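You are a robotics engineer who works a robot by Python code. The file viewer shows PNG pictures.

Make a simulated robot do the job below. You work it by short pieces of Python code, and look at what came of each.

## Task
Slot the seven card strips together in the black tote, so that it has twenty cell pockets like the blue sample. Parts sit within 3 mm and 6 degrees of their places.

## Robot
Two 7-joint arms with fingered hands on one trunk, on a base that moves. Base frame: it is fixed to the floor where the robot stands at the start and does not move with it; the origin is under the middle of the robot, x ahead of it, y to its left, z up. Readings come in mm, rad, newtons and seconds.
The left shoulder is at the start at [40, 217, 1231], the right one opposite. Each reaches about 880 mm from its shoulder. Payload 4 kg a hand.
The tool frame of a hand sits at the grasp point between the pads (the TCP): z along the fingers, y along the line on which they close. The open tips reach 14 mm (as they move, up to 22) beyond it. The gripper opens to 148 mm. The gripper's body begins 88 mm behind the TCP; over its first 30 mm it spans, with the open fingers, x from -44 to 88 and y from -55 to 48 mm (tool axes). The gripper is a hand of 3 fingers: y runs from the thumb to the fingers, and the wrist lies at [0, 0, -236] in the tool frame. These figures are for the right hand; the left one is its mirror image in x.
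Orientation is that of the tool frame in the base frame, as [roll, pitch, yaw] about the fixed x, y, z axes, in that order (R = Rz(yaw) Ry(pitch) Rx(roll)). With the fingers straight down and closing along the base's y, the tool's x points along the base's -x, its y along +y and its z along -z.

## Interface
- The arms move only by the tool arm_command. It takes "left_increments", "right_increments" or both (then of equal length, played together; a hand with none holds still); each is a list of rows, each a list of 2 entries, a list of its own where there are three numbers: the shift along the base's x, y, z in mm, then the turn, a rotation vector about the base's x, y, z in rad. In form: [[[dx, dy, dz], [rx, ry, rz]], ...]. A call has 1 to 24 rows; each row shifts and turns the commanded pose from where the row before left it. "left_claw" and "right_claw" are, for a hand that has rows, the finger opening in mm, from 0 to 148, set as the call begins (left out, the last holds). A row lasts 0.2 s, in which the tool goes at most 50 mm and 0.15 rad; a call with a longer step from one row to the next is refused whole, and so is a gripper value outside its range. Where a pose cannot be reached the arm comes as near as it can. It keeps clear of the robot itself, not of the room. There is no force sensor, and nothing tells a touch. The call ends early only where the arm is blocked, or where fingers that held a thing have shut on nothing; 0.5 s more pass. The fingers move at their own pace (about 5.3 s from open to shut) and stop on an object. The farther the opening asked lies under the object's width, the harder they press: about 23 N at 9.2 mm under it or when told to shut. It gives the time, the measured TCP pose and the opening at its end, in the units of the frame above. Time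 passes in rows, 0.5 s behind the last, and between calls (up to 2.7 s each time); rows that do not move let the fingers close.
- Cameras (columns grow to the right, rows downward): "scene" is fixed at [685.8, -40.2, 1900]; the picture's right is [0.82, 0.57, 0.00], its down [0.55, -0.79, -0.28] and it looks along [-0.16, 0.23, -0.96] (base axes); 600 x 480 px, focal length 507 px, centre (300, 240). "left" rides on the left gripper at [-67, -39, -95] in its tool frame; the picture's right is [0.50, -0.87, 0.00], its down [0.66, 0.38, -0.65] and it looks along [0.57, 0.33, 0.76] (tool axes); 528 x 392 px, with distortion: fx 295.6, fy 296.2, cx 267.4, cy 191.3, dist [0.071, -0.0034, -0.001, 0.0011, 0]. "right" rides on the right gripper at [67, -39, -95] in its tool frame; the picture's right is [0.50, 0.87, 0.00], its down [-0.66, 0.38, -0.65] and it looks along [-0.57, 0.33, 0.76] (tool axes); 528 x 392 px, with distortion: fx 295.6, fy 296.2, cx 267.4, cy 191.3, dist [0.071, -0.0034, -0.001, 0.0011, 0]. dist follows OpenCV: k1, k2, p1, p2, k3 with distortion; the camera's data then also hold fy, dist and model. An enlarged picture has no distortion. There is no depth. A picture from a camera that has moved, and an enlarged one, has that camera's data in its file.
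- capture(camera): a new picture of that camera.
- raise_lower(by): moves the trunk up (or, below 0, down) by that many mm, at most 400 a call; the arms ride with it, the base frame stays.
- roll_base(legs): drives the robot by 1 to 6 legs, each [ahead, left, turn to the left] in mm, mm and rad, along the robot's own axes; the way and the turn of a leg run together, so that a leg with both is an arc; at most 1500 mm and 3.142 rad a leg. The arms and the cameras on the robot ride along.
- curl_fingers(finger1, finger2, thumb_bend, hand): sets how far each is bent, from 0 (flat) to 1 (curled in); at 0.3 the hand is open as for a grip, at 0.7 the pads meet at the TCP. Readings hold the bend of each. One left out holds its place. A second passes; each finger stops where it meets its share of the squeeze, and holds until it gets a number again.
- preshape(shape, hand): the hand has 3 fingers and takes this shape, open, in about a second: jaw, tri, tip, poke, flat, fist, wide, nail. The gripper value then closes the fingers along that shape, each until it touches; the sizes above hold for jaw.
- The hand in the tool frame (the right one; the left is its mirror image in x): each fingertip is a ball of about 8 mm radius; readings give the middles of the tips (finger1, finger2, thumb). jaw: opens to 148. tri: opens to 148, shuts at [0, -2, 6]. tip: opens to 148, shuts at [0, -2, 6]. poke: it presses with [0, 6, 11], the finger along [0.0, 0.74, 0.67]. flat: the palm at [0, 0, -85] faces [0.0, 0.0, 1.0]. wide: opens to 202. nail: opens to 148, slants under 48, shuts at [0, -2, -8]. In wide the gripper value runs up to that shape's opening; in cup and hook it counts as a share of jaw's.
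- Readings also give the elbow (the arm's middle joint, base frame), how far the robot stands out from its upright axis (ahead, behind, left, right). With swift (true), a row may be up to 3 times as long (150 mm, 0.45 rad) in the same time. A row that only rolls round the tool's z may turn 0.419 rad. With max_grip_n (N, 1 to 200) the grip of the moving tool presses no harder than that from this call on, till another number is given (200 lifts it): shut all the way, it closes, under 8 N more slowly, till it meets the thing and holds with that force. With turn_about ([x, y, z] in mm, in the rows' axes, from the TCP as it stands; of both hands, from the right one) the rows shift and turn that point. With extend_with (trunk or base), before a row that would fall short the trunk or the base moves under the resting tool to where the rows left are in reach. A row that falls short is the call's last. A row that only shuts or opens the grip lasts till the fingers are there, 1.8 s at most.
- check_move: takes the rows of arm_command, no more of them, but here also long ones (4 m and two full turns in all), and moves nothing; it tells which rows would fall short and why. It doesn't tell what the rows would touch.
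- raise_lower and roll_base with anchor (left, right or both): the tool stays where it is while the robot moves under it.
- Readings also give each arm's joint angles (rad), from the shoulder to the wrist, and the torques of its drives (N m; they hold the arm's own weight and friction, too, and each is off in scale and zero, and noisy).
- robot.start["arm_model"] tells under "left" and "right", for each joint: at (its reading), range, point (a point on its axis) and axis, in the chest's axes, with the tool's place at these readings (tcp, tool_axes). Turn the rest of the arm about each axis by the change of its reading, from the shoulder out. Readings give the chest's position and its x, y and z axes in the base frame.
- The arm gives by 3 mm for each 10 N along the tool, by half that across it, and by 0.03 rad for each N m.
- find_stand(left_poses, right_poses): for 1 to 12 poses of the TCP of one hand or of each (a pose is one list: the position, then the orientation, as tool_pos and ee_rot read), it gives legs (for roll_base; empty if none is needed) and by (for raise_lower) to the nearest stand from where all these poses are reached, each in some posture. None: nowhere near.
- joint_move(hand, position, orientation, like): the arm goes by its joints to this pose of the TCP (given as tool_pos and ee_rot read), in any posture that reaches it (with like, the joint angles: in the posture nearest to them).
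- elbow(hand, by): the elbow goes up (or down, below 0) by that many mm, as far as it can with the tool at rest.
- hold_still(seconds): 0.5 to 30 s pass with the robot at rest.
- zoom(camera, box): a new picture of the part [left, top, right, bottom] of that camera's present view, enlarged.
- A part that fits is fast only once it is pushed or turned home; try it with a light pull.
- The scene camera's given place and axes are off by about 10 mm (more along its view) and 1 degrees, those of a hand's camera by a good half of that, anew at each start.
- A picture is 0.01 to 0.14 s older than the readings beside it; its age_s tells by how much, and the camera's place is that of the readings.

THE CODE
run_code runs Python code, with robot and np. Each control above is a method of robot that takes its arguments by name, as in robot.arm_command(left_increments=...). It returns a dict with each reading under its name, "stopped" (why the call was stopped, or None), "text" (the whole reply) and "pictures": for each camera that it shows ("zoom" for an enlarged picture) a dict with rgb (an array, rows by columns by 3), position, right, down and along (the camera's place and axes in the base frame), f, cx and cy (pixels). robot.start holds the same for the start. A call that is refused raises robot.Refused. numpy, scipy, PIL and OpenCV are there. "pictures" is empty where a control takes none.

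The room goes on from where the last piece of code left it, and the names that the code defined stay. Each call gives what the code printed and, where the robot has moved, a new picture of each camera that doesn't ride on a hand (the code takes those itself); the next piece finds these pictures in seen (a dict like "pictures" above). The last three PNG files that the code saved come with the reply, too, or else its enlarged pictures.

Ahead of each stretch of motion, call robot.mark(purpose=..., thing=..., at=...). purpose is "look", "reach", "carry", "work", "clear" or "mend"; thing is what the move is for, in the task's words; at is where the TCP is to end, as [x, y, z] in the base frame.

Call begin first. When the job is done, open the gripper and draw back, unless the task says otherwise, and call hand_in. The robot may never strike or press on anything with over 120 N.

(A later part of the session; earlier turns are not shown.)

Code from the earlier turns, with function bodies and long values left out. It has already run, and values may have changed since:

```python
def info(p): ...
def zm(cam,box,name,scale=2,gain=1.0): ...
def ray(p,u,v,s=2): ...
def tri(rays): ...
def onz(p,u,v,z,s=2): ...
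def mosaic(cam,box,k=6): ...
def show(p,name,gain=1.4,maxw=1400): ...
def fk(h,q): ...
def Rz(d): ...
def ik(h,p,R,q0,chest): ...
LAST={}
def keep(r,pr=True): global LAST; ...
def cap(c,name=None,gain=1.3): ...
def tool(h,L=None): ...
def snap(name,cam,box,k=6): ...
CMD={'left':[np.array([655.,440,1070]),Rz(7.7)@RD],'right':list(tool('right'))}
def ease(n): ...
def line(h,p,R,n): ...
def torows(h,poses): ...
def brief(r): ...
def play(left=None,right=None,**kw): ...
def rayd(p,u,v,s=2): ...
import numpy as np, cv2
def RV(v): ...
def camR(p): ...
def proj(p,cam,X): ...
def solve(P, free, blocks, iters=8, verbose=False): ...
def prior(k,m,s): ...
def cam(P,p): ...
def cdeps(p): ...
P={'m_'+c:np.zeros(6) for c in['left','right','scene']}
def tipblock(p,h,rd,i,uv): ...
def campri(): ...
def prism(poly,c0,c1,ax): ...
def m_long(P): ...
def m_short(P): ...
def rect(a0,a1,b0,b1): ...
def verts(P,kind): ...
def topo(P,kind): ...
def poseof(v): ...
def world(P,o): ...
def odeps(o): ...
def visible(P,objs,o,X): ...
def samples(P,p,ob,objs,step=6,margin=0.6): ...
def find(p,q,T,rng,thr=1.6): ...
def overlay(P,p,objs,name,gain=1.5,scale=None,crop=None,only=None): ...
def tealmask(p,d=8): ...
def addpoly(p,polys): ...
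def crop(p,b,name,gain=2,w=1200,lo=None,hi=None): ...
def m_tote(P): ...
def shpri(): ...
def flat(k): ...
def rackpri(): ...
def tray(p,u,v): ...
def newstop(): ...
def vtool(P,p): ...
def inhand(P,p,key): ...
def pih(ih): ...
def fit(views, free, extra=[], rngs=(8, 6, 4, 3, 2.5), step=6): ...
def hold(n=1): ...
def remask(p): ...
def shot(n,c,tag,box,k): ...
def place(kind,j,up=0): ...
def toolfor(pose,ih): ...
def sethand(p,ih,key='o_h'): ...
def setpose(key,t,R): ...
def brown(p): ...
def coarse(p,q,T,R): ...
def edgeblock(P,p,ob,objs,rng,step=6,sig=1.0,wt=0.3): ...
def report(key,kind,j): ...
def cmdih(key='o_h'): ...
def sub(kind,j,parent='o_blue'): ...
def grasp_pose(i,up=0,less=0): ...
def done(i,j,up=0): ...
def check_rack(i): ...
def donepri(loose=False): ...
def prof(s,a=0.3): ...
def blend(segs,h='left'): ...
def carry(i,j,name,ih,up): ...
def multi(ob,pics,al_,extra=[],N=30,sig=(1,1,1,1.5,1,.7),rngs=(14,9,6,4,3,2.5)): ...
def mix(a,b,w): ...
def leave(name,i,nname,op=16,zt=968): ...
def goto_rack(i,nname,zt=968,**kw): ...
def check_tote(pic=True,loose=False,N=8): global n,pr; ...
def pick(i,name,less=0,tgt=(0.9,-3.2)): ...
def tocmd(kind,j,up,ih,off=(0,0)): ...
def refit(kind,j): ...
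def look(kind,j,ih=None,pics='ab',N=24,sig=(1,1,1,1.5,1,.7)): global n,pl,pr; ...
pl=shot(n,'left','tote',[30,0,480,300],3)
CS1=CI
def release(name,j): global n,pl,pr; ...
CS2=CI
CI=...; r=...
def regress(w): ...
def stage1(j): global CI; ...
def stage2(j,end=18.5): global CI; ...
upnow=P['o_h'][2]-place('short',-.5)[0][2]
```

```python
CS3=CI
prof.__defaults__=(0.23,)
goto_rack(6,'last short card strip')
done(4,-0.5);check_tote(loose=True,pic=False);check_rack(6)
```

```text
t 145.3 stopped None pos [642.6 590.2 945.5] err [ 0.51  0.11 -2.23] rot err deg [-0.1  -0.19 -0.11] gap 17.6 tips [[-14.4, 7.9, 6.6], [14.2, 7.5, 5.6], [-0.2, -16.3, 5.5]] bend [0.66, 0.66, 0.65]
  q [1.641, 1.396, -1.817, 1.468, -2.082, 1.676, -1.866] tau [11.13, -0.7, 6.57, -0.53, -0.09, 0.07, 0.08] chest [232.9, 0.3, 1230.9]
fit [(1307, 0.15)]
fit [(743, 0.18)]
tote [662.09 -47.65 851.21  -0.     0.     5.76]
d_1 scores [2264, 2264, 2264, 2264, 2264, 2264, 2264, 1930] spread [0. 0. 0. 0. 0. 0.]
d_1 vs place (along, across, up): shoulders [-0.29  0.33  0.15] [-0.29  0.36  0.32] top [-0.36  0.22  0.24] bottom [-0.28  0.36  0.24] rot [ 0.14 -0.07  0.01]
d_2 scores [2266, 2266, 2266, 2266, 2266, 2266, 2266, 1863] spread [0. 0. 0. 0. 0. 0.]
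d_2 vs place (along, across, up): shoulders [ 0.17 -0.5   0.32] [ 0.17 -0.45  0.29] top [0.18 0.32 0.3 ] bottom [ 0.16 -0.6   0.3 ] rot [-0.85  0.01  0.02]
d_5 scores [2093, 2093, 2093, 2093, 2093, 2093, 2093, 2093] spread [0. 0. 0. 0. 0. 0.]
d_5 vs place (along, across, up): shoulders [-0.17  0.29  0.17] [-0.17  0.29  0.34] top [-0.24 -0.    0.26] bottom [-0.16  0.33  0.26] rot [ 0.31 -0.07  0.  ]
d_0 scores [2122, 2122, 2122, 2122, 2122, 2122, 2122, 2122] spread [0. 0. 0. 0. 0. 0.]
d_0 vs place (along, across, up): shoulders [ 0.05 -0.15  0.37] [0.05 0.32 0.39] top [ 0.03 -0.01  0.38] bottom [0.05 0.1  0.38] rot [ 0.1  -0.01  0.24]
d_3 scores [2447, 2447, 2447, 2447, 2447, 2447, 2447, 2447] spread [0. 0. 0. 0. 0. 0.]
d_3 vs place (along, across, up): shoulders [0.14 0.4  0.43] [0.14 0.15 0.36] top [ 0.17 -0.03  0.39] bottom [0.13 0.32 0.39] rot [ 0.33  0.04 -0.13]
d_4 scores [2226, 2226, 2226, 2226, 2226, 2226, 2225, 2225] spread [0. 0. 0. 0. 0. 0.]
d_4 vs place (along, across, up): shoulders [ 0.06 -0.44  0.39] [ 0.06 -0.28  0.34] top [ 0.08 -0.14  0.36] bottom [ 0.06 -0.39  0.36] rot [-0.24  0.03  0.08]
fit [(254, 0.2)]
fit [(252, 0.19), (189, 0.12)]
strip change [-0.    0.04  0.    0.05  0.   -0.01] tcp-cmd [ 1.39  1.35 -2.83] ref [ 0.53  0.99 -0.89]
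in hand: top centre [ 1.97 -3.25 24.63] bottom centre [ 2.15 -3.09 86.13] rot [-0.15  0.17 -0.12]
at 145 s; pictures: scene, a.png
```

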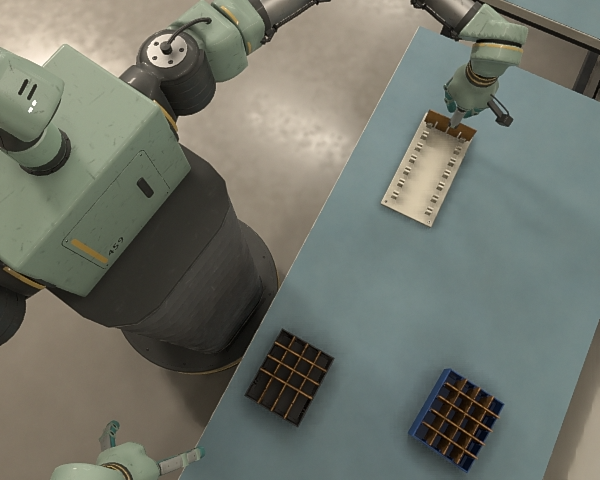

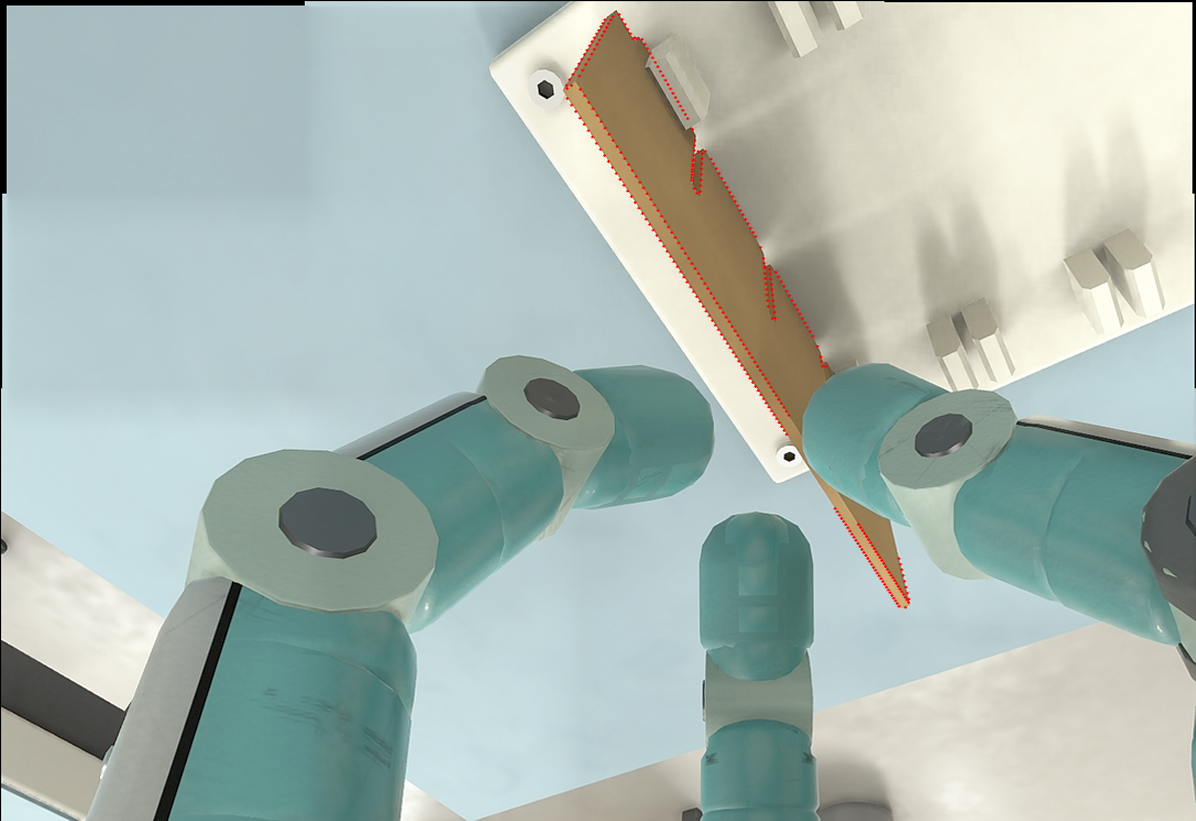

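```python
r=pick(6,'last short card strip',less=3.0)
if r['stopped'] is None:
    CI=mix(mix(CS1,CS2,0.5),CS3,0.4)
    r=carry(6,-1.5,'last short card strip',CI,71)
    look('short',-1.5,CI,N=30)
```

```text
t 146.7 stopped None pos [642.3 589.  923. ] err [ 1.18 -1.88  2.26] rot err deg [-0.15 -0.2  -0.04] gap 17.6 tips [[-14.4, 7.9, 6.6], [14.2, 7.5, 5.6], [-0.2, -16.3, 5.5]] bend [0.66, 0.66, 0.65]
  q [1.576, 1.388, -1.82, 1.456, -2.046, 1.585, -1.829] tau [10.21, -0.56, 6.02, -1.07, 0.11, -0.06, 0.11] chest [232.9, 0.3, 1230.9]
t 148.2 stopped None pos [642.3 588.8 922.9] err [ 1.18 -2.08  2.16] rot err deg [-0.15 -0.2  -0.04] gap 1.4 tips [[-6.0, 3.5, 4.7], [6.5, 3.7, 5.4], [-0.5, -8.2, 6.6]] bend [0.7, 0.71, 0.69]
  q [1.574, 1.388, -1.82, 1.456, -2.046, 1.585, -1.829] tau [10.58, 0.13, 6.17, -0.97, -0.07, -0.08, -0.01] chest [232.9, 0.3, 1230.9]
t 154.2 stopped None pos [667.4 -89.1 985.5] err [ 1.   -1.48  1.02] rot err deg [-0.    0.18  0.18] gap 1.5 tips [[-6.0, 3.5, 4.7], [6.5, 3.7, 5.4], [-0.5, -8.2, 6.6]] bend [0.71, 0.71, 0.69]
  q [1.56, 0.037, -1.592, 1.613, -2.161, 1.838, -0.471] tau [18.72, -0.02, 6.8, 0.18, -0.06, -0.03, 0.14] chest [235.0, -1.9, 1234.4]
fit [(846, 0.25), (223, 0.33), (148, 0.31), (95, 0.59), (120, 0.13), (149, 0.09), (122, 0.07), (589, 0.16), (111, 0.43), (112, 0.71), (158, 0.37), (81, 0.3), (63, 0.35), (52, 0.32)]
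o_h scores [3061, 3058, 3058, 3057, 3057, 3057, 3057, 3057] spread [0. 0. 0. 0. 0. 0.]
fit [(839, 0.21), (228, 0.22), (177, 0.2), (87, 0.28), (120, 0.11), (147, 0.09), (121, 0.04), (359, 0.18), (588, 0.14), (119, 0.36), (117, 0.7), (166, 0.41), (84, 0.28), (66, 0.35), (59, 0.35), (349, 0.3)]
d_1 vs place (along, across, up): shoulders [-0.17  0.3   0.35] [-0.17  0.37  0.35] top [-0.17  0.19  0.35] bottom [-0.17  0.36  0.35] rot [ 0.15 -0.    0.03]
d_2 vs place (along, across, up): shoulders [0.05 0.37 0.35] [0.05 0.32 0.35] top [0.05 0.38 0.35] bottom [0.05 0.34 0.35] rot [-0.04  0.   -0.02]
d_5 vs place (along, across, up): shoulders [-0.02  0.02  0.35] [-0.02  0.18  0.34] top [-0.01 -0.    0.35] bottom [-0.02  0.12  0.35] rot [0.11 0.   0.07]
d_0 vs place (along, across, up): shoulders [ 0.11 -0.24  0.35] [0.11 0.2  0.35] top [ 0.11 -0.04  0.35] bottom [ 0.11 -0.02  0.35] rot [ 0.02 -0.    0.22]
d_3 vs place (along, across, up): shoulders [0.22 0.13 0.35] [ 0.22 -0.17  0.35] top [ 0.22 -0.05  0.35] bottom [ 0.22 -0.01  0.35] rot [ 0.03 -0.   -0.16]
d_4 vs place (along, across, up): shoulders [ 0.23 -0.03  0.35] [0.23 0.07 0.35] top [ 0.23 -0.14  0.35] bottom [0.23 0.04 0.35] rot [ 0.17 -0.    0.05]
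o_h vs place (along, across, up): shoulders [ 1.44 -1.02 68.76] [ 1.43 -1.11 69.95] top [ 0.86 -1.5  69.35] bottom [ 1.52 -1.   69.36] rot [ 0.47 -0.62 -0.04]
in hand: top centre [ 0.37 -2.91 -0.83] bottom centre [-0.87 -0.67 60.62] rot [-2.08 -1.16 -0.03]
cam dev [array([ 0.53, -0.06,  0.56,  0.03, -0.06, -0.05]), array([-0.5 , -0.64,  1.1 ,  0.08,  0.13,  0.04])] tcp-cmd [ 0.99 -0.32 -1.03] tips over long strips 53.572140992179584
at 154 s; pictures: scene, a.png, b.png
```

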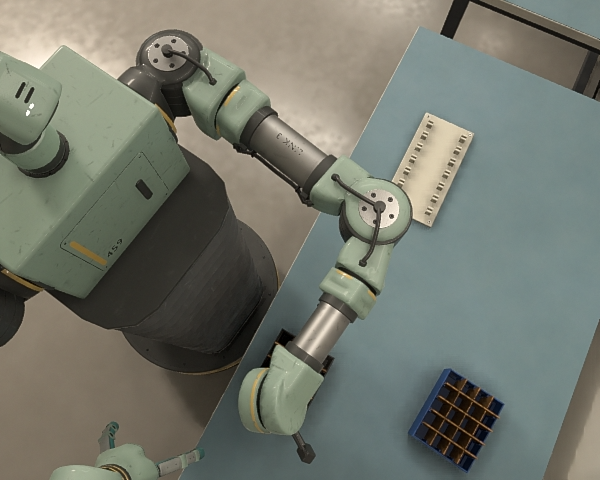

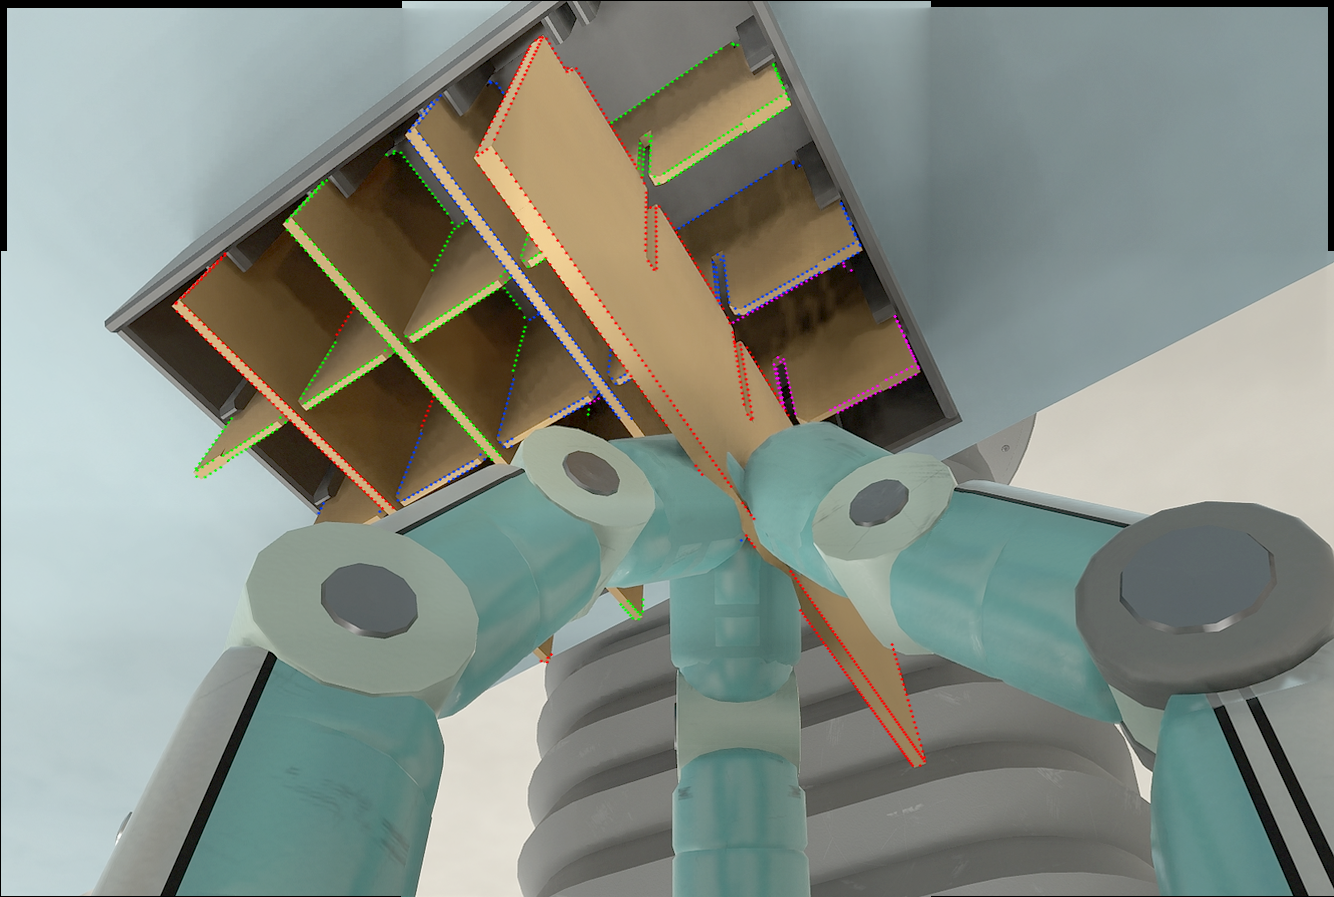

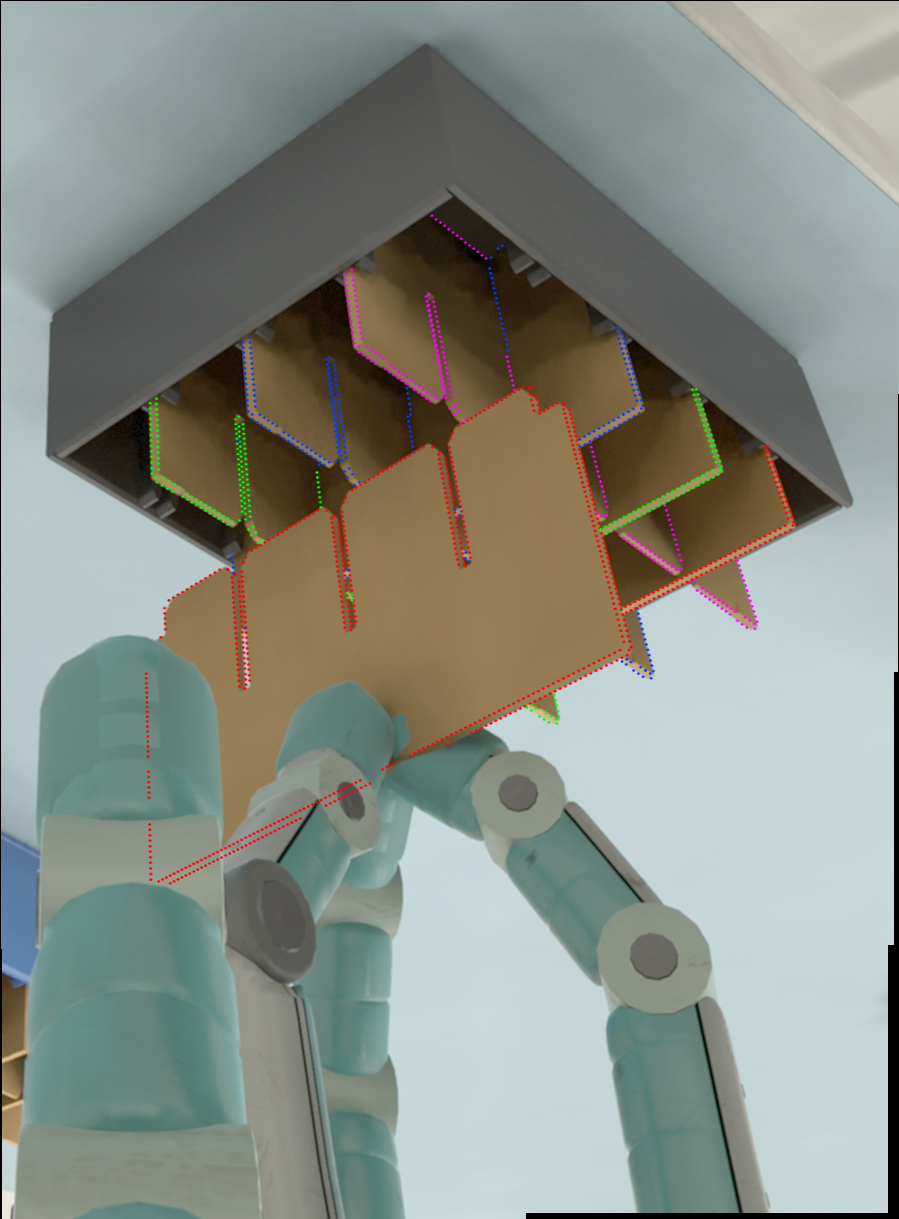

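```python
stage1(-1.5)
```

```text
t 156.3 stopped None pos [665.3 -86.8 952.4] err [-0.3   0.16 -0.54] rot err deg [-0.02 -0.09  0.15] gap 1.5 tips [[-6.0, 3.5, 4.7], [6.5, 3.7, 5.4], [-0.5, -8.2, 6.6]] bend [0.71, 0.71, 0.69]
  q [1.499, 0.045, -1.621, 1.618, -2.194, 1.785, -0.45] tau [18.61, 0.39, 6.25, -0.13, -0.08, -0.09, 0.11] chest [235.0, -1.9, 1234.4]
fit [(1022, 0.24), (271, 0.87), (100, 0.54), (33, 0.32), (140, 0.19), (173, 0.13), (113, 0.08), (556, 0.17), (83, 0.56), (146, 0.5), (152, 0.59), (142, 0.29), (107, 0.36), (44, 0.41)]
o_h scores [2491, 2491, 2491, 2490, 2490, 2490, 2489, 2489] spread [0.01 0.01 0.01 0.01 0.01 0.  ]
fit [(1025, 0.27), (271, 0.24), (100, 0.18), (32, 0.27), (140, 0.15), (172, 0.09), (112, 0.08), (335, 0.22), (553, 0.16), (85, 0.49), (148, 0.47), (158, 0.32), (142, 0.26), (107, 0.34), (43, 0.32), (222, 0.34)]
d_1 vs place (along, across, up): shoulders [-0.18  0.34  0.35] [-0.18  0.4   0.35] top [-0.18  0.4   0.35] bottom [-0.18  0.36  0.35] rot [-0.03  0.    0.02]
d_2 vs place (along, across, up): shoulders [-0.09  0.19  0.35] [-0.09  0.37  0.34] top [-0.09  0.27  0.35] bottom [-0.09  0.28  0.35] rot [0.01 0.   0.07]
d_5 vs place (along, across, up): shoulders [-0.08 -0.08  0.35] [-0.08 -0.04  0.35] top [-0.08 -0.09  0.35] bottom [-0.08 -0.06  0.35] rot [ 0.03 -0.    0.02]
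d_0 vs place (along, across, up): shoulders [ 0.17 -0.19  0.35] [0.17 0.2  0.35] top [ 0.16 -0.07  0.35] bottom [0.17 0.02 0.35] rot [ 0.08 -0.    0.2 ]
d_3 vs place (along, across, up): shoulders [0.24 0.11 0.35] [ 0.23 -0.21  0.35] top [ 0.24 -0.07  0.35] bottom [ 0.24 -0.05  0.35] rot [ 0.02  0.   -0.16]
d_4 vs place (along, across, up): shoulders [ 0.23 -0.06  0.35] [0.23 0.1  0.35] top [ 0.23 -0.18  0.35] bottom [0.23 0.04 0.35] rot [ 0.21 -0.    0.08]
o_h vs place (along, across, up): shoulders [-0.68  0.52 36.83] [-0.68  0.45 37.25] top [-0.88  0.67 37.04] bottom [-0.65  0.46 37.04] rot [-0.2  -0.22 -0.04]
in hand: top centre [ 0.36 -2.91 -0.89] bottom centre [-0.85 -0.86 60.56] rot [-1.91 -1.13 -0.08]
cam dev [array([-0.33,  0.33,  1.21,  0.02, -0.01, -0.03]), array([-0.53, -0.65,  1.04,  0.09,  0.13,  0.05])] tcp-cmd [-0.18  1.   -1.9 ] tips over long strips 21.229981602022804
at 156 s; pictures: scene, a.png, b.png
```

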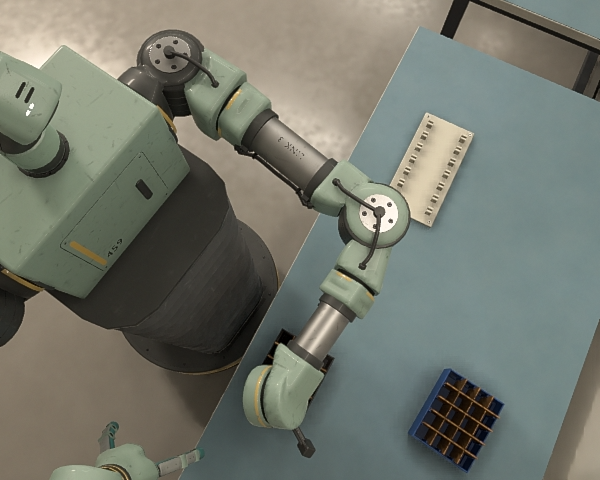

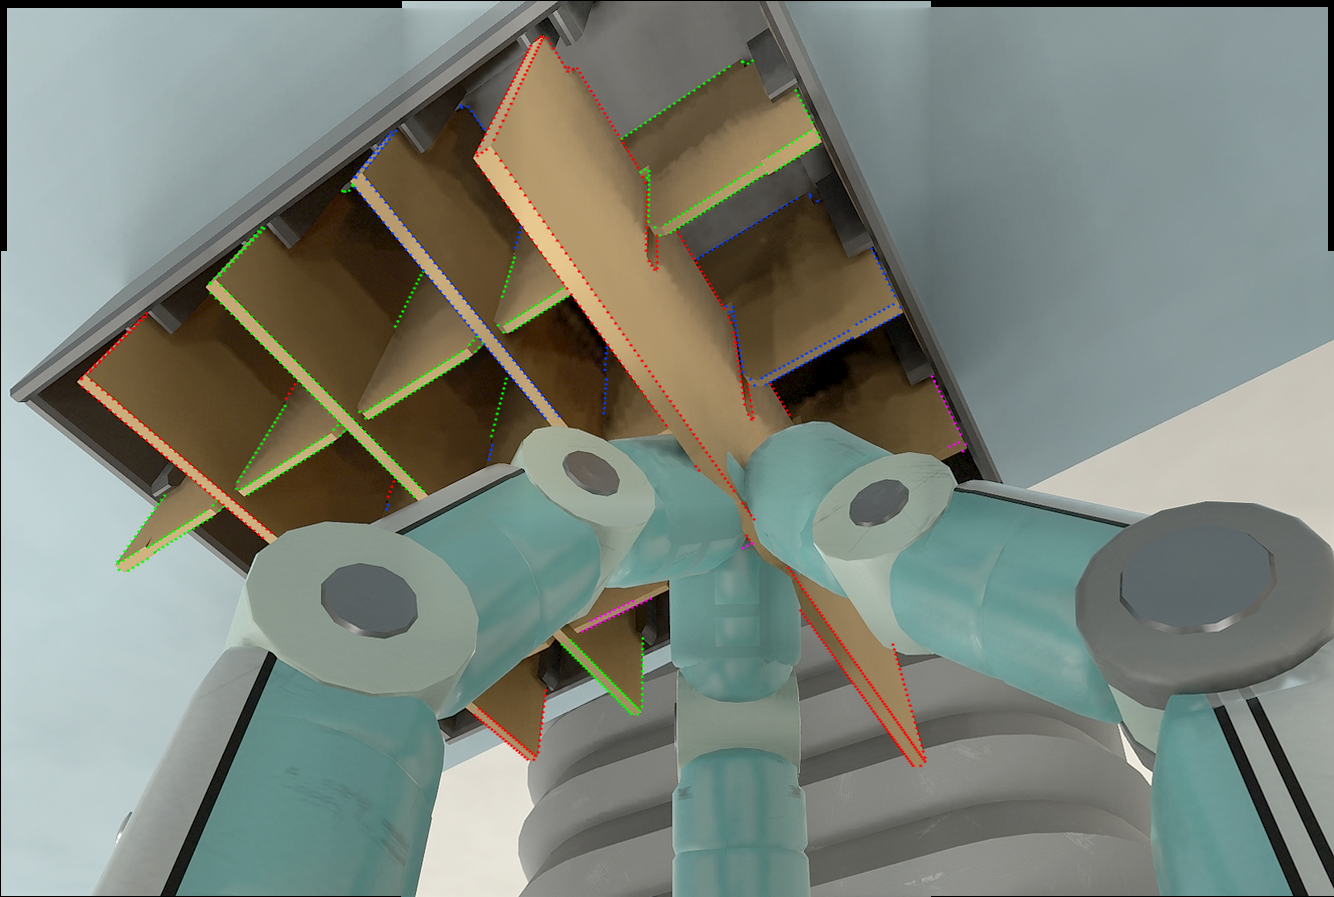

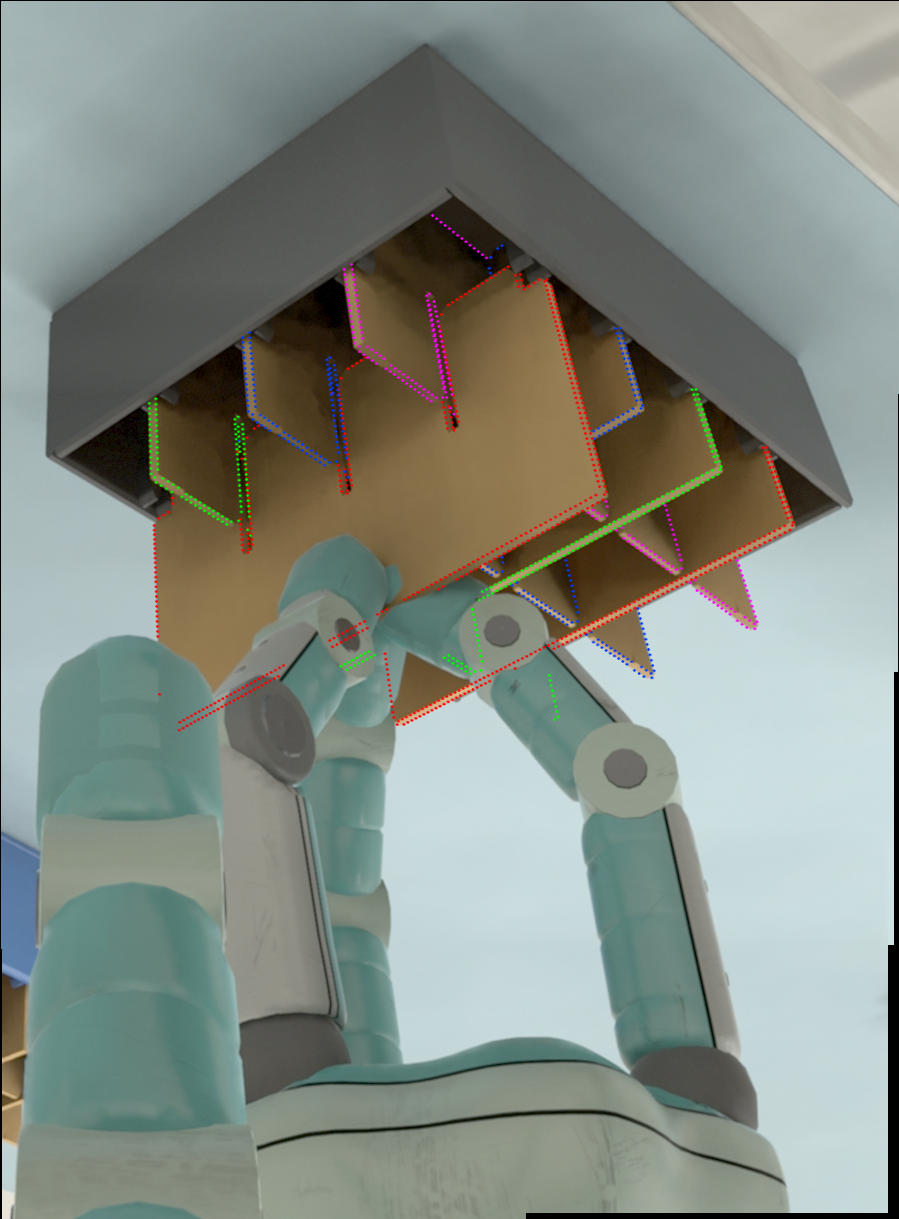

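```python
stage2(-1.5,17.3)
upnow=P['o_h'][2]-place('short',-1.5)[0][2]
if upnow<19.5 and abs(P['o_h'][4])<1: release('last short card strip',-1.5)
```

```text
t 158.7 stopped None pos [666.6 -87.1 933.1] err [0.4  0.34 0.05] rot err deg [ 0.31 -0.16  0.04] gap 1.5 tips [[-6.0, 3.5, 4.7], [6.5, 3.7, 5.4], [-0.5, -8.2, 6.6]] bend [0.71, 0.71, 0.69]
  q [1.471, 0.037, -1.644, 1.59, -2.204, 1.765, -0.456] tau [18.75, -0.47, 6.25, -0.21, -0.05, -0.05, 0.12] chest [235.0, -1.9, 1234.4]
fit [(1029, 0.26), (307, 0.38), (69, 0.36), (81, 1.16), (155, 0.11), (183, 0.09), (130, 0.11), (535, 0.13), (132, 0.8), (94, 0.68), (166, 0.53), (150, 0.23), (122, 0.36), (88, 0.33)]
o_h scores [2037, 2037, 2037, 2037, 2037, 2037, 2037, 2037] spread [0. 0. 0. 0. 0. 0.]
fit [(1036, 0.32), (329, 0.26), (70, 0.23), (80, 0.16), (154, 0.12), (184, 0.08), (131, 0.11), (285, 0.18), (535, 0.17), (131, 0.36), (94, 0.64), (166, 0.32), (151, 0.29), (122, 0.39), (88, 0.42), (144, 0.2)]
d_1 vs place (along, across, up): shoulders [-0.18  0.27  0.35] [-0.18  0.37  0.35] top [-0.18  0.28  0.35] bottom [-0.18  0.33  0.35] rot [0.04 0.   0.04]
d_2 vs place (along, across, up): shoulders [-0.1   0.09  0.35] [-0.1   0.39  0.34] top [-0.1   0.22  0.35] bottom [-0.1   0.24  0.35] rot [0.02 0.   0.13]
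d_5 vs place (along, across, up): shoulders [-0.07  0.02  0.35] [-0.07  0.05  0.35] top [-0.07  0.14  0.35] bottom [-0.07  0.02  0.35] rot [-0.11 -0.    0.01]
d_0 vs place (along, across, up): shoulders [ 0.18 -0.18  0.35] [0.18 0.23 0.35] top [ 0.18 -0.05  0.35] bottom [0.18 0.03 0.35] rot [ 0.08 -0.    0.21]
d_3 vs place (along, across, up): shoulders [0.26 0.11 0.35] [ 0.26 -0.18  0.35] top [ 0.26 -0.06  0.35] bottom [ 0.26 -0.03  0.35] rot [ 0.03  0.   -0.15]
d_4 vs place (along, across, up): shoulders [ 0.25 -0.27  0.35] [ 0.25 -0.16  0.35] top [ 0.25 -0.14  0.35] bottom [ 0.25 -0.22  0.35] rot [-0.08 -0.    0.05]
o_h vs place (along, across, up): shoulders [ 0.43  0.5  18.57] [ 0.43  0.48 18.45] top [ 0.49  0.11 18.51] bottom [ 0.42  0.55 18.51] rot [ 0.41  0.06 -0.02]
in hand: top centre [ 0.38 -2.93 -0.93] bottom centre [-0.86 -0.75 60.52] rot [-2.03 -1.15 -0.07]
cam dev [array([ 0.28,  0.05,  0.72, -0.  , -0.08, -0.07]), array([-0.53, -0.74,  1.13,  0.09,  0.14,  0.04])] tcp-cmd [ 0.65  1.09 -0.55] tips over long strips 2.621106820070736
t 159.8 stopped None pos [666.6 -87.  933.3] err [0.4  0.44 0.25] rot err deg [ 0.31 -0.16  0.04] gap 17.5 tips [[-12.3, 7.7, 5.4], [12.8, 8.2, 6.4], [-0.5, -17.0, 6.8]] bend [0.66, 0.66, 0.65]
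  q [1.471, 0.037, -1.642, 1.59, -2.204, 1.765, -0.454] tau [18.98, -0.55, 6.12, -0.16, -0.04, -0.04, 0.04] chest [235.0, -1.9, 1234.4]
fit [(769, 0.23), (146, 0.48), (62, 0.16), (94, 0.71), (123, 0.16), (159, 0.22), (100, 0.2), (531, 0.14)]
at 160 s; pictures: scene, a.png, b.png
```

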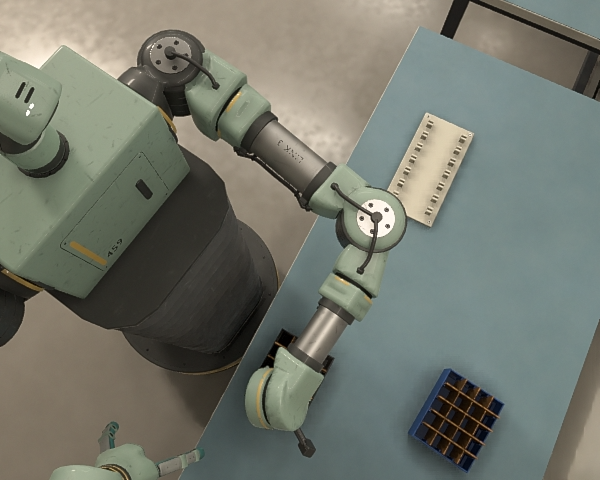

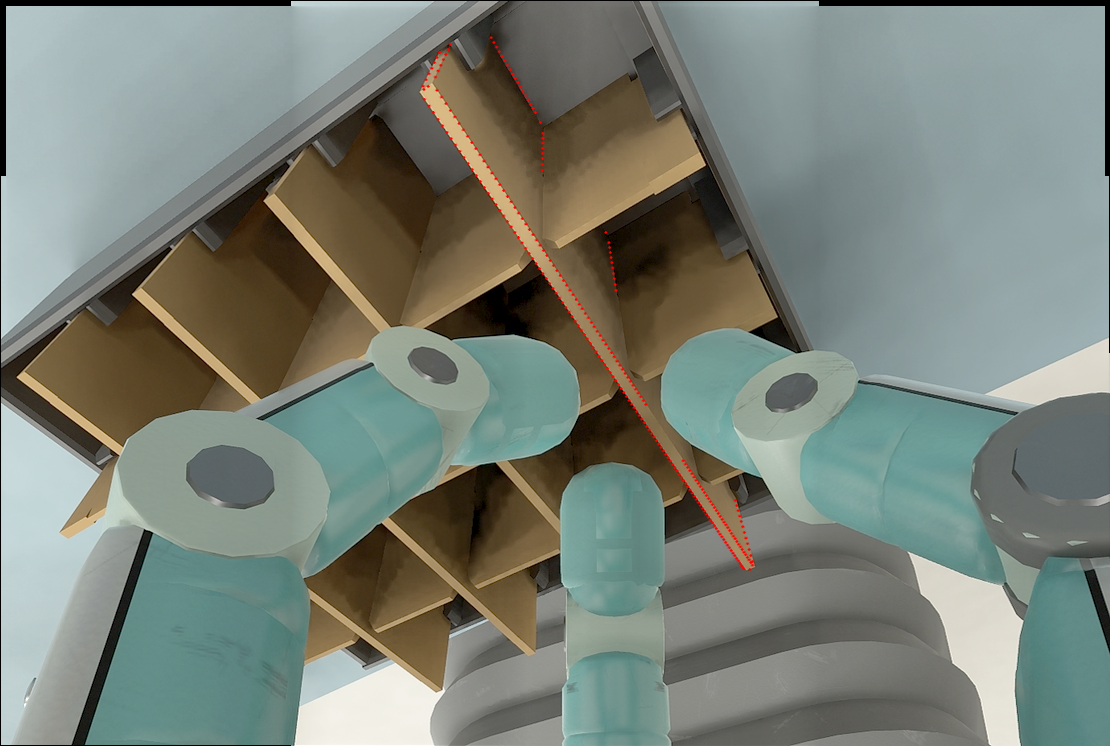

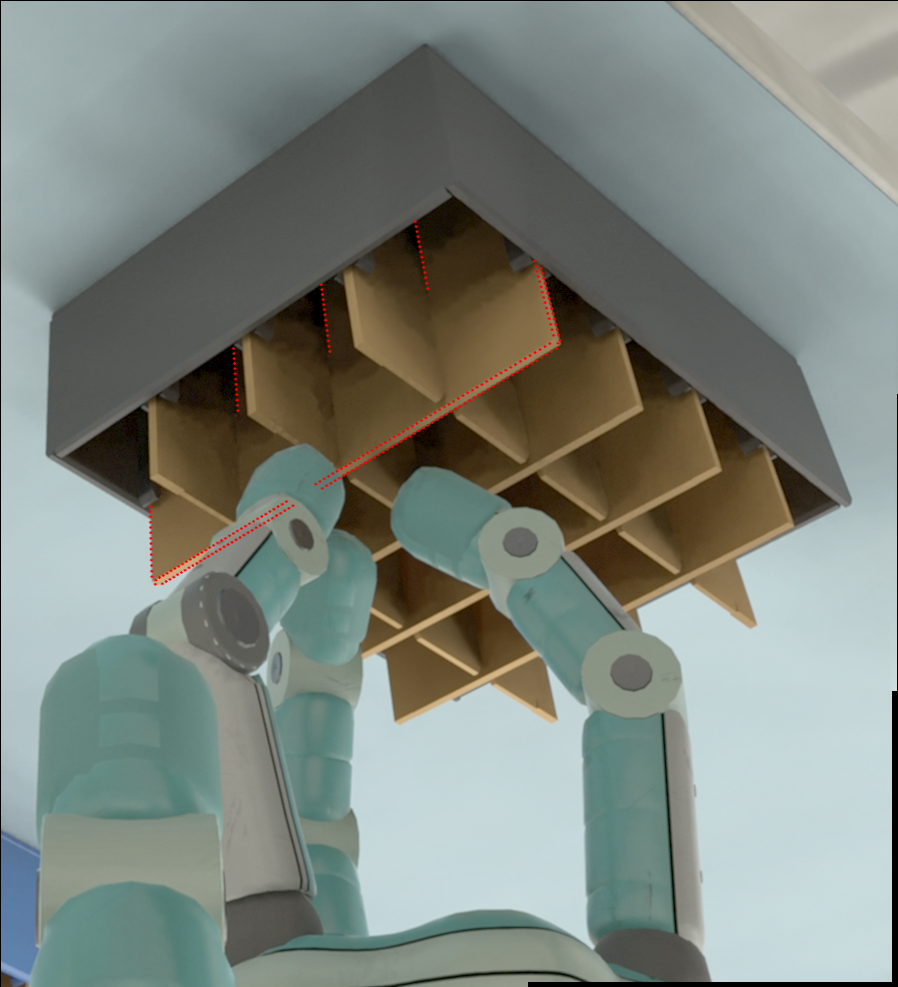

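```python
c0,R0=CMD['left'];end=np.array([620,230,1070.])
robot.mark(purpose='clear',thing='black tote with the finished card strips',at=end.tolist())
path=[]
for k in range(1,17):
    sz=np.sin(min(k/12,1)*np.pi/2);sx=0.5-0.5*np.cos(np.pi*np.clip((k-2)/14,0,1))
    path.append((c0+(end-c0)*[sx,sx,sz],R0))
r=play(path,left_claw=120)
done(6,-1.5);check_tote(loose=True,N=10)
print(LAST['left_finger_gap'],LAST['right_tool_pos'])
```

```text
t 164.1 stopped None pos [ 620.6  231.1 1071. ] err [0.6 1.1 1. ] rot err deg [-0.19  0.25  0.11] gap 119.4 tips [[-58.0, 33.5, 6.3], [58.6, 33.3, 5.9], [-0.1, -67.8, 5.2]] bend [0.38, 0.38, 0.38]
  q [1.792, 0.941, -1.576, 2.178, -1.977, 1.965, -0.866] tau [13.59, -1.87, 5.77, -1.65, -0.08, -0.07, 0.07] chest [234.8, -1.1, 1230.0]
fit [(1190, 0.15)]
fit [(676, 0.13)]
tote [662.09 -47.65 851.21   0.     0.     5.76]
d_1 scores [2134, 2134, 2134, 2134, 2134, 2133, 2132, 2129] spread [0. 0. 0. 0. 0. 0.]
d_1 vs place (along, across, up): shoulders [-0.23  0.52  0.06] [-0.23  0.59  0.24] top [-0.3   0.46  0.15] bottom [-0.22  0.56  0.15] rot [ 0.09 -0.07  0.03]
d_2 scores [2146, 2143, 2143, 2143, 2143, 2143, 2143, 2143] spread [0. 0. 0. 0. 0. 0.]
d_2 vs place (along, across, up): shoulders [ 0.06 -0.59  0.24] [ 0.06 -0.55  0.33] top [0.02 0.21 0.28] bottom [ 0.06 -0.69  0.28] rot [-0.84 -0.04  0.02]
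d_5 scores [1939, 1939, 1939, 1939, 1939, 1939, 1939, 1939] spread [0. 0. 0. 0. 0. 0.]
d_5 vs place (along, across, up): shoulders [-0.02  0.52  0.21] [-0.02  0.46  0.3 ] top [-0.05 -0.21  0.25] bottom [-0.01  0.59  0.26] rot [ 0.75 -0.04 -0.03]
d_0 scores [2075, 2075, 2075, 2075, 2075, 2075, 2075, 2075] spread [0. 0. 0. 0. 0. 0.]
d_0 vs place (along, across, up): shoulders [ 0.03 -0.14  0.34] [0.03 0.32 0.28] top [ 0.06 -0.    0.31] bottom [0.02 0.1  0.31] rot [0.1  0.03 0.24]
d_3 scores [2433, 2433, 2433, 2433, 2433, 2433, 2433, 2433] spread [0. 0. 0. 0. 0. 0.]
d_3 vs place (along, across, up): shoulders [0.13 0.31 0.42] [0.13 0.07 0.27] top [ 0.2  -0.12  0.34] bottom [0.11 0.24 0.34] rot [ 0.34  0.08 -0.12]
d_4 scores [2215, 2215, 2215, 2213, 2213, 2213, 2213, 2213] spread [0.   0.12 0.   0.11 0.   0.  ]
d_4 vs place (along, across, up): shoulders [ 0.07 -0.45  0.4 ] [ 0.07 -0.26  0.27] top [ 0.13 -0.13  0.33] bottom [ 0.06 -0.39  0.33] rot [-0.24  0.07  0.1 ]
d_6 scores [2237, 2237, 2237, 2237, 2237, 2237, 2237, 2237] spread [0. 0. 0. 0. 0. 0.]
d_6 vs place (along, across, up): shoulders [-0.02 -0.32  0.33] [-0.02 -0.07  0.3 ] top [-0.   -0.12  0.31] bottom [-0.02 -0.2   0.31] rot [-0.08  0.02  0.13]
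119.4 [562.5, -284.7, 1058.4]
at 164 s; pictures: scene, b.png, c.png
```

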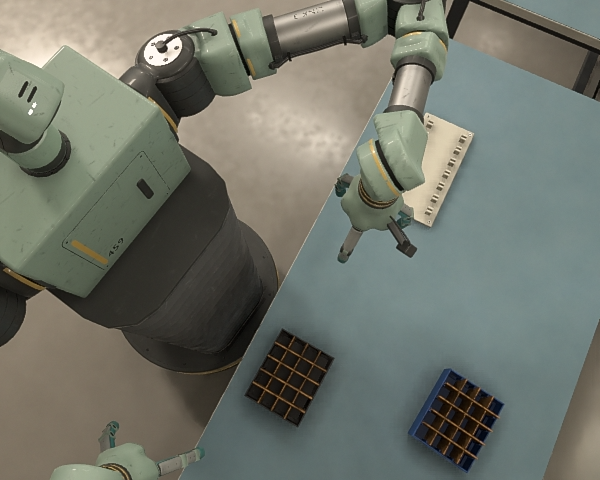

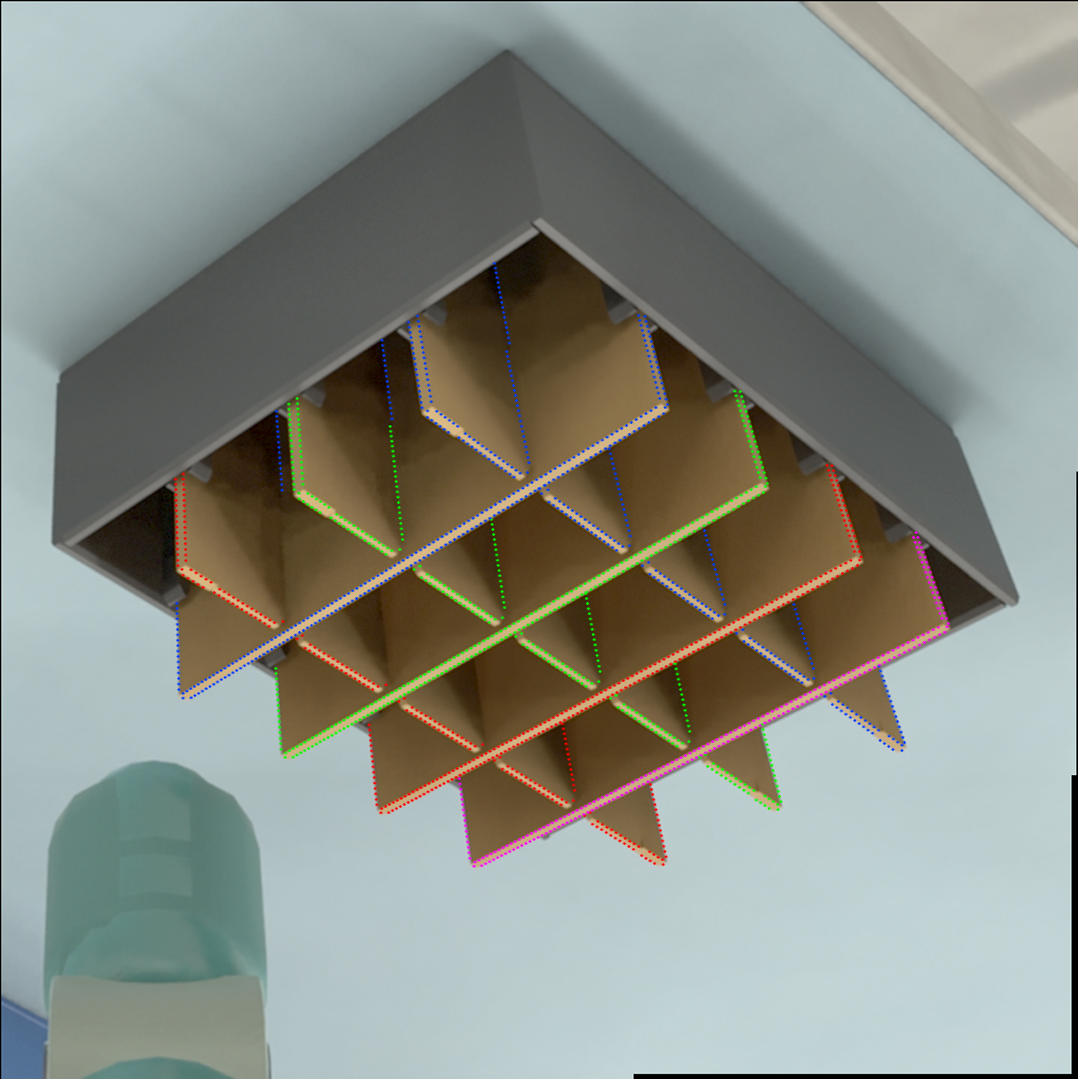

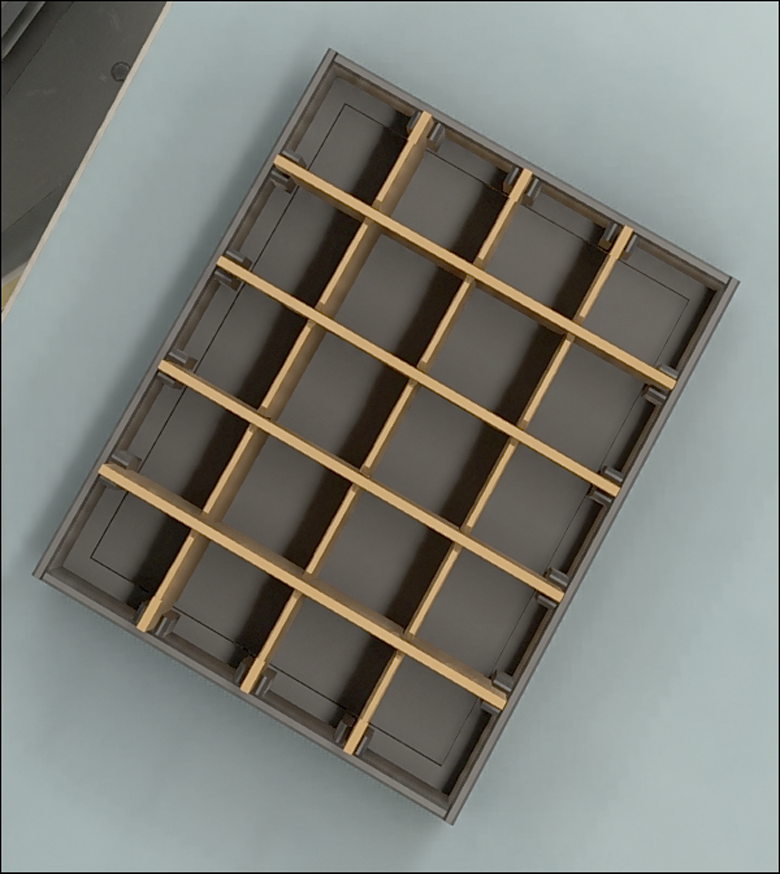

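Request:
hand_in()

```text
Handed in.
```

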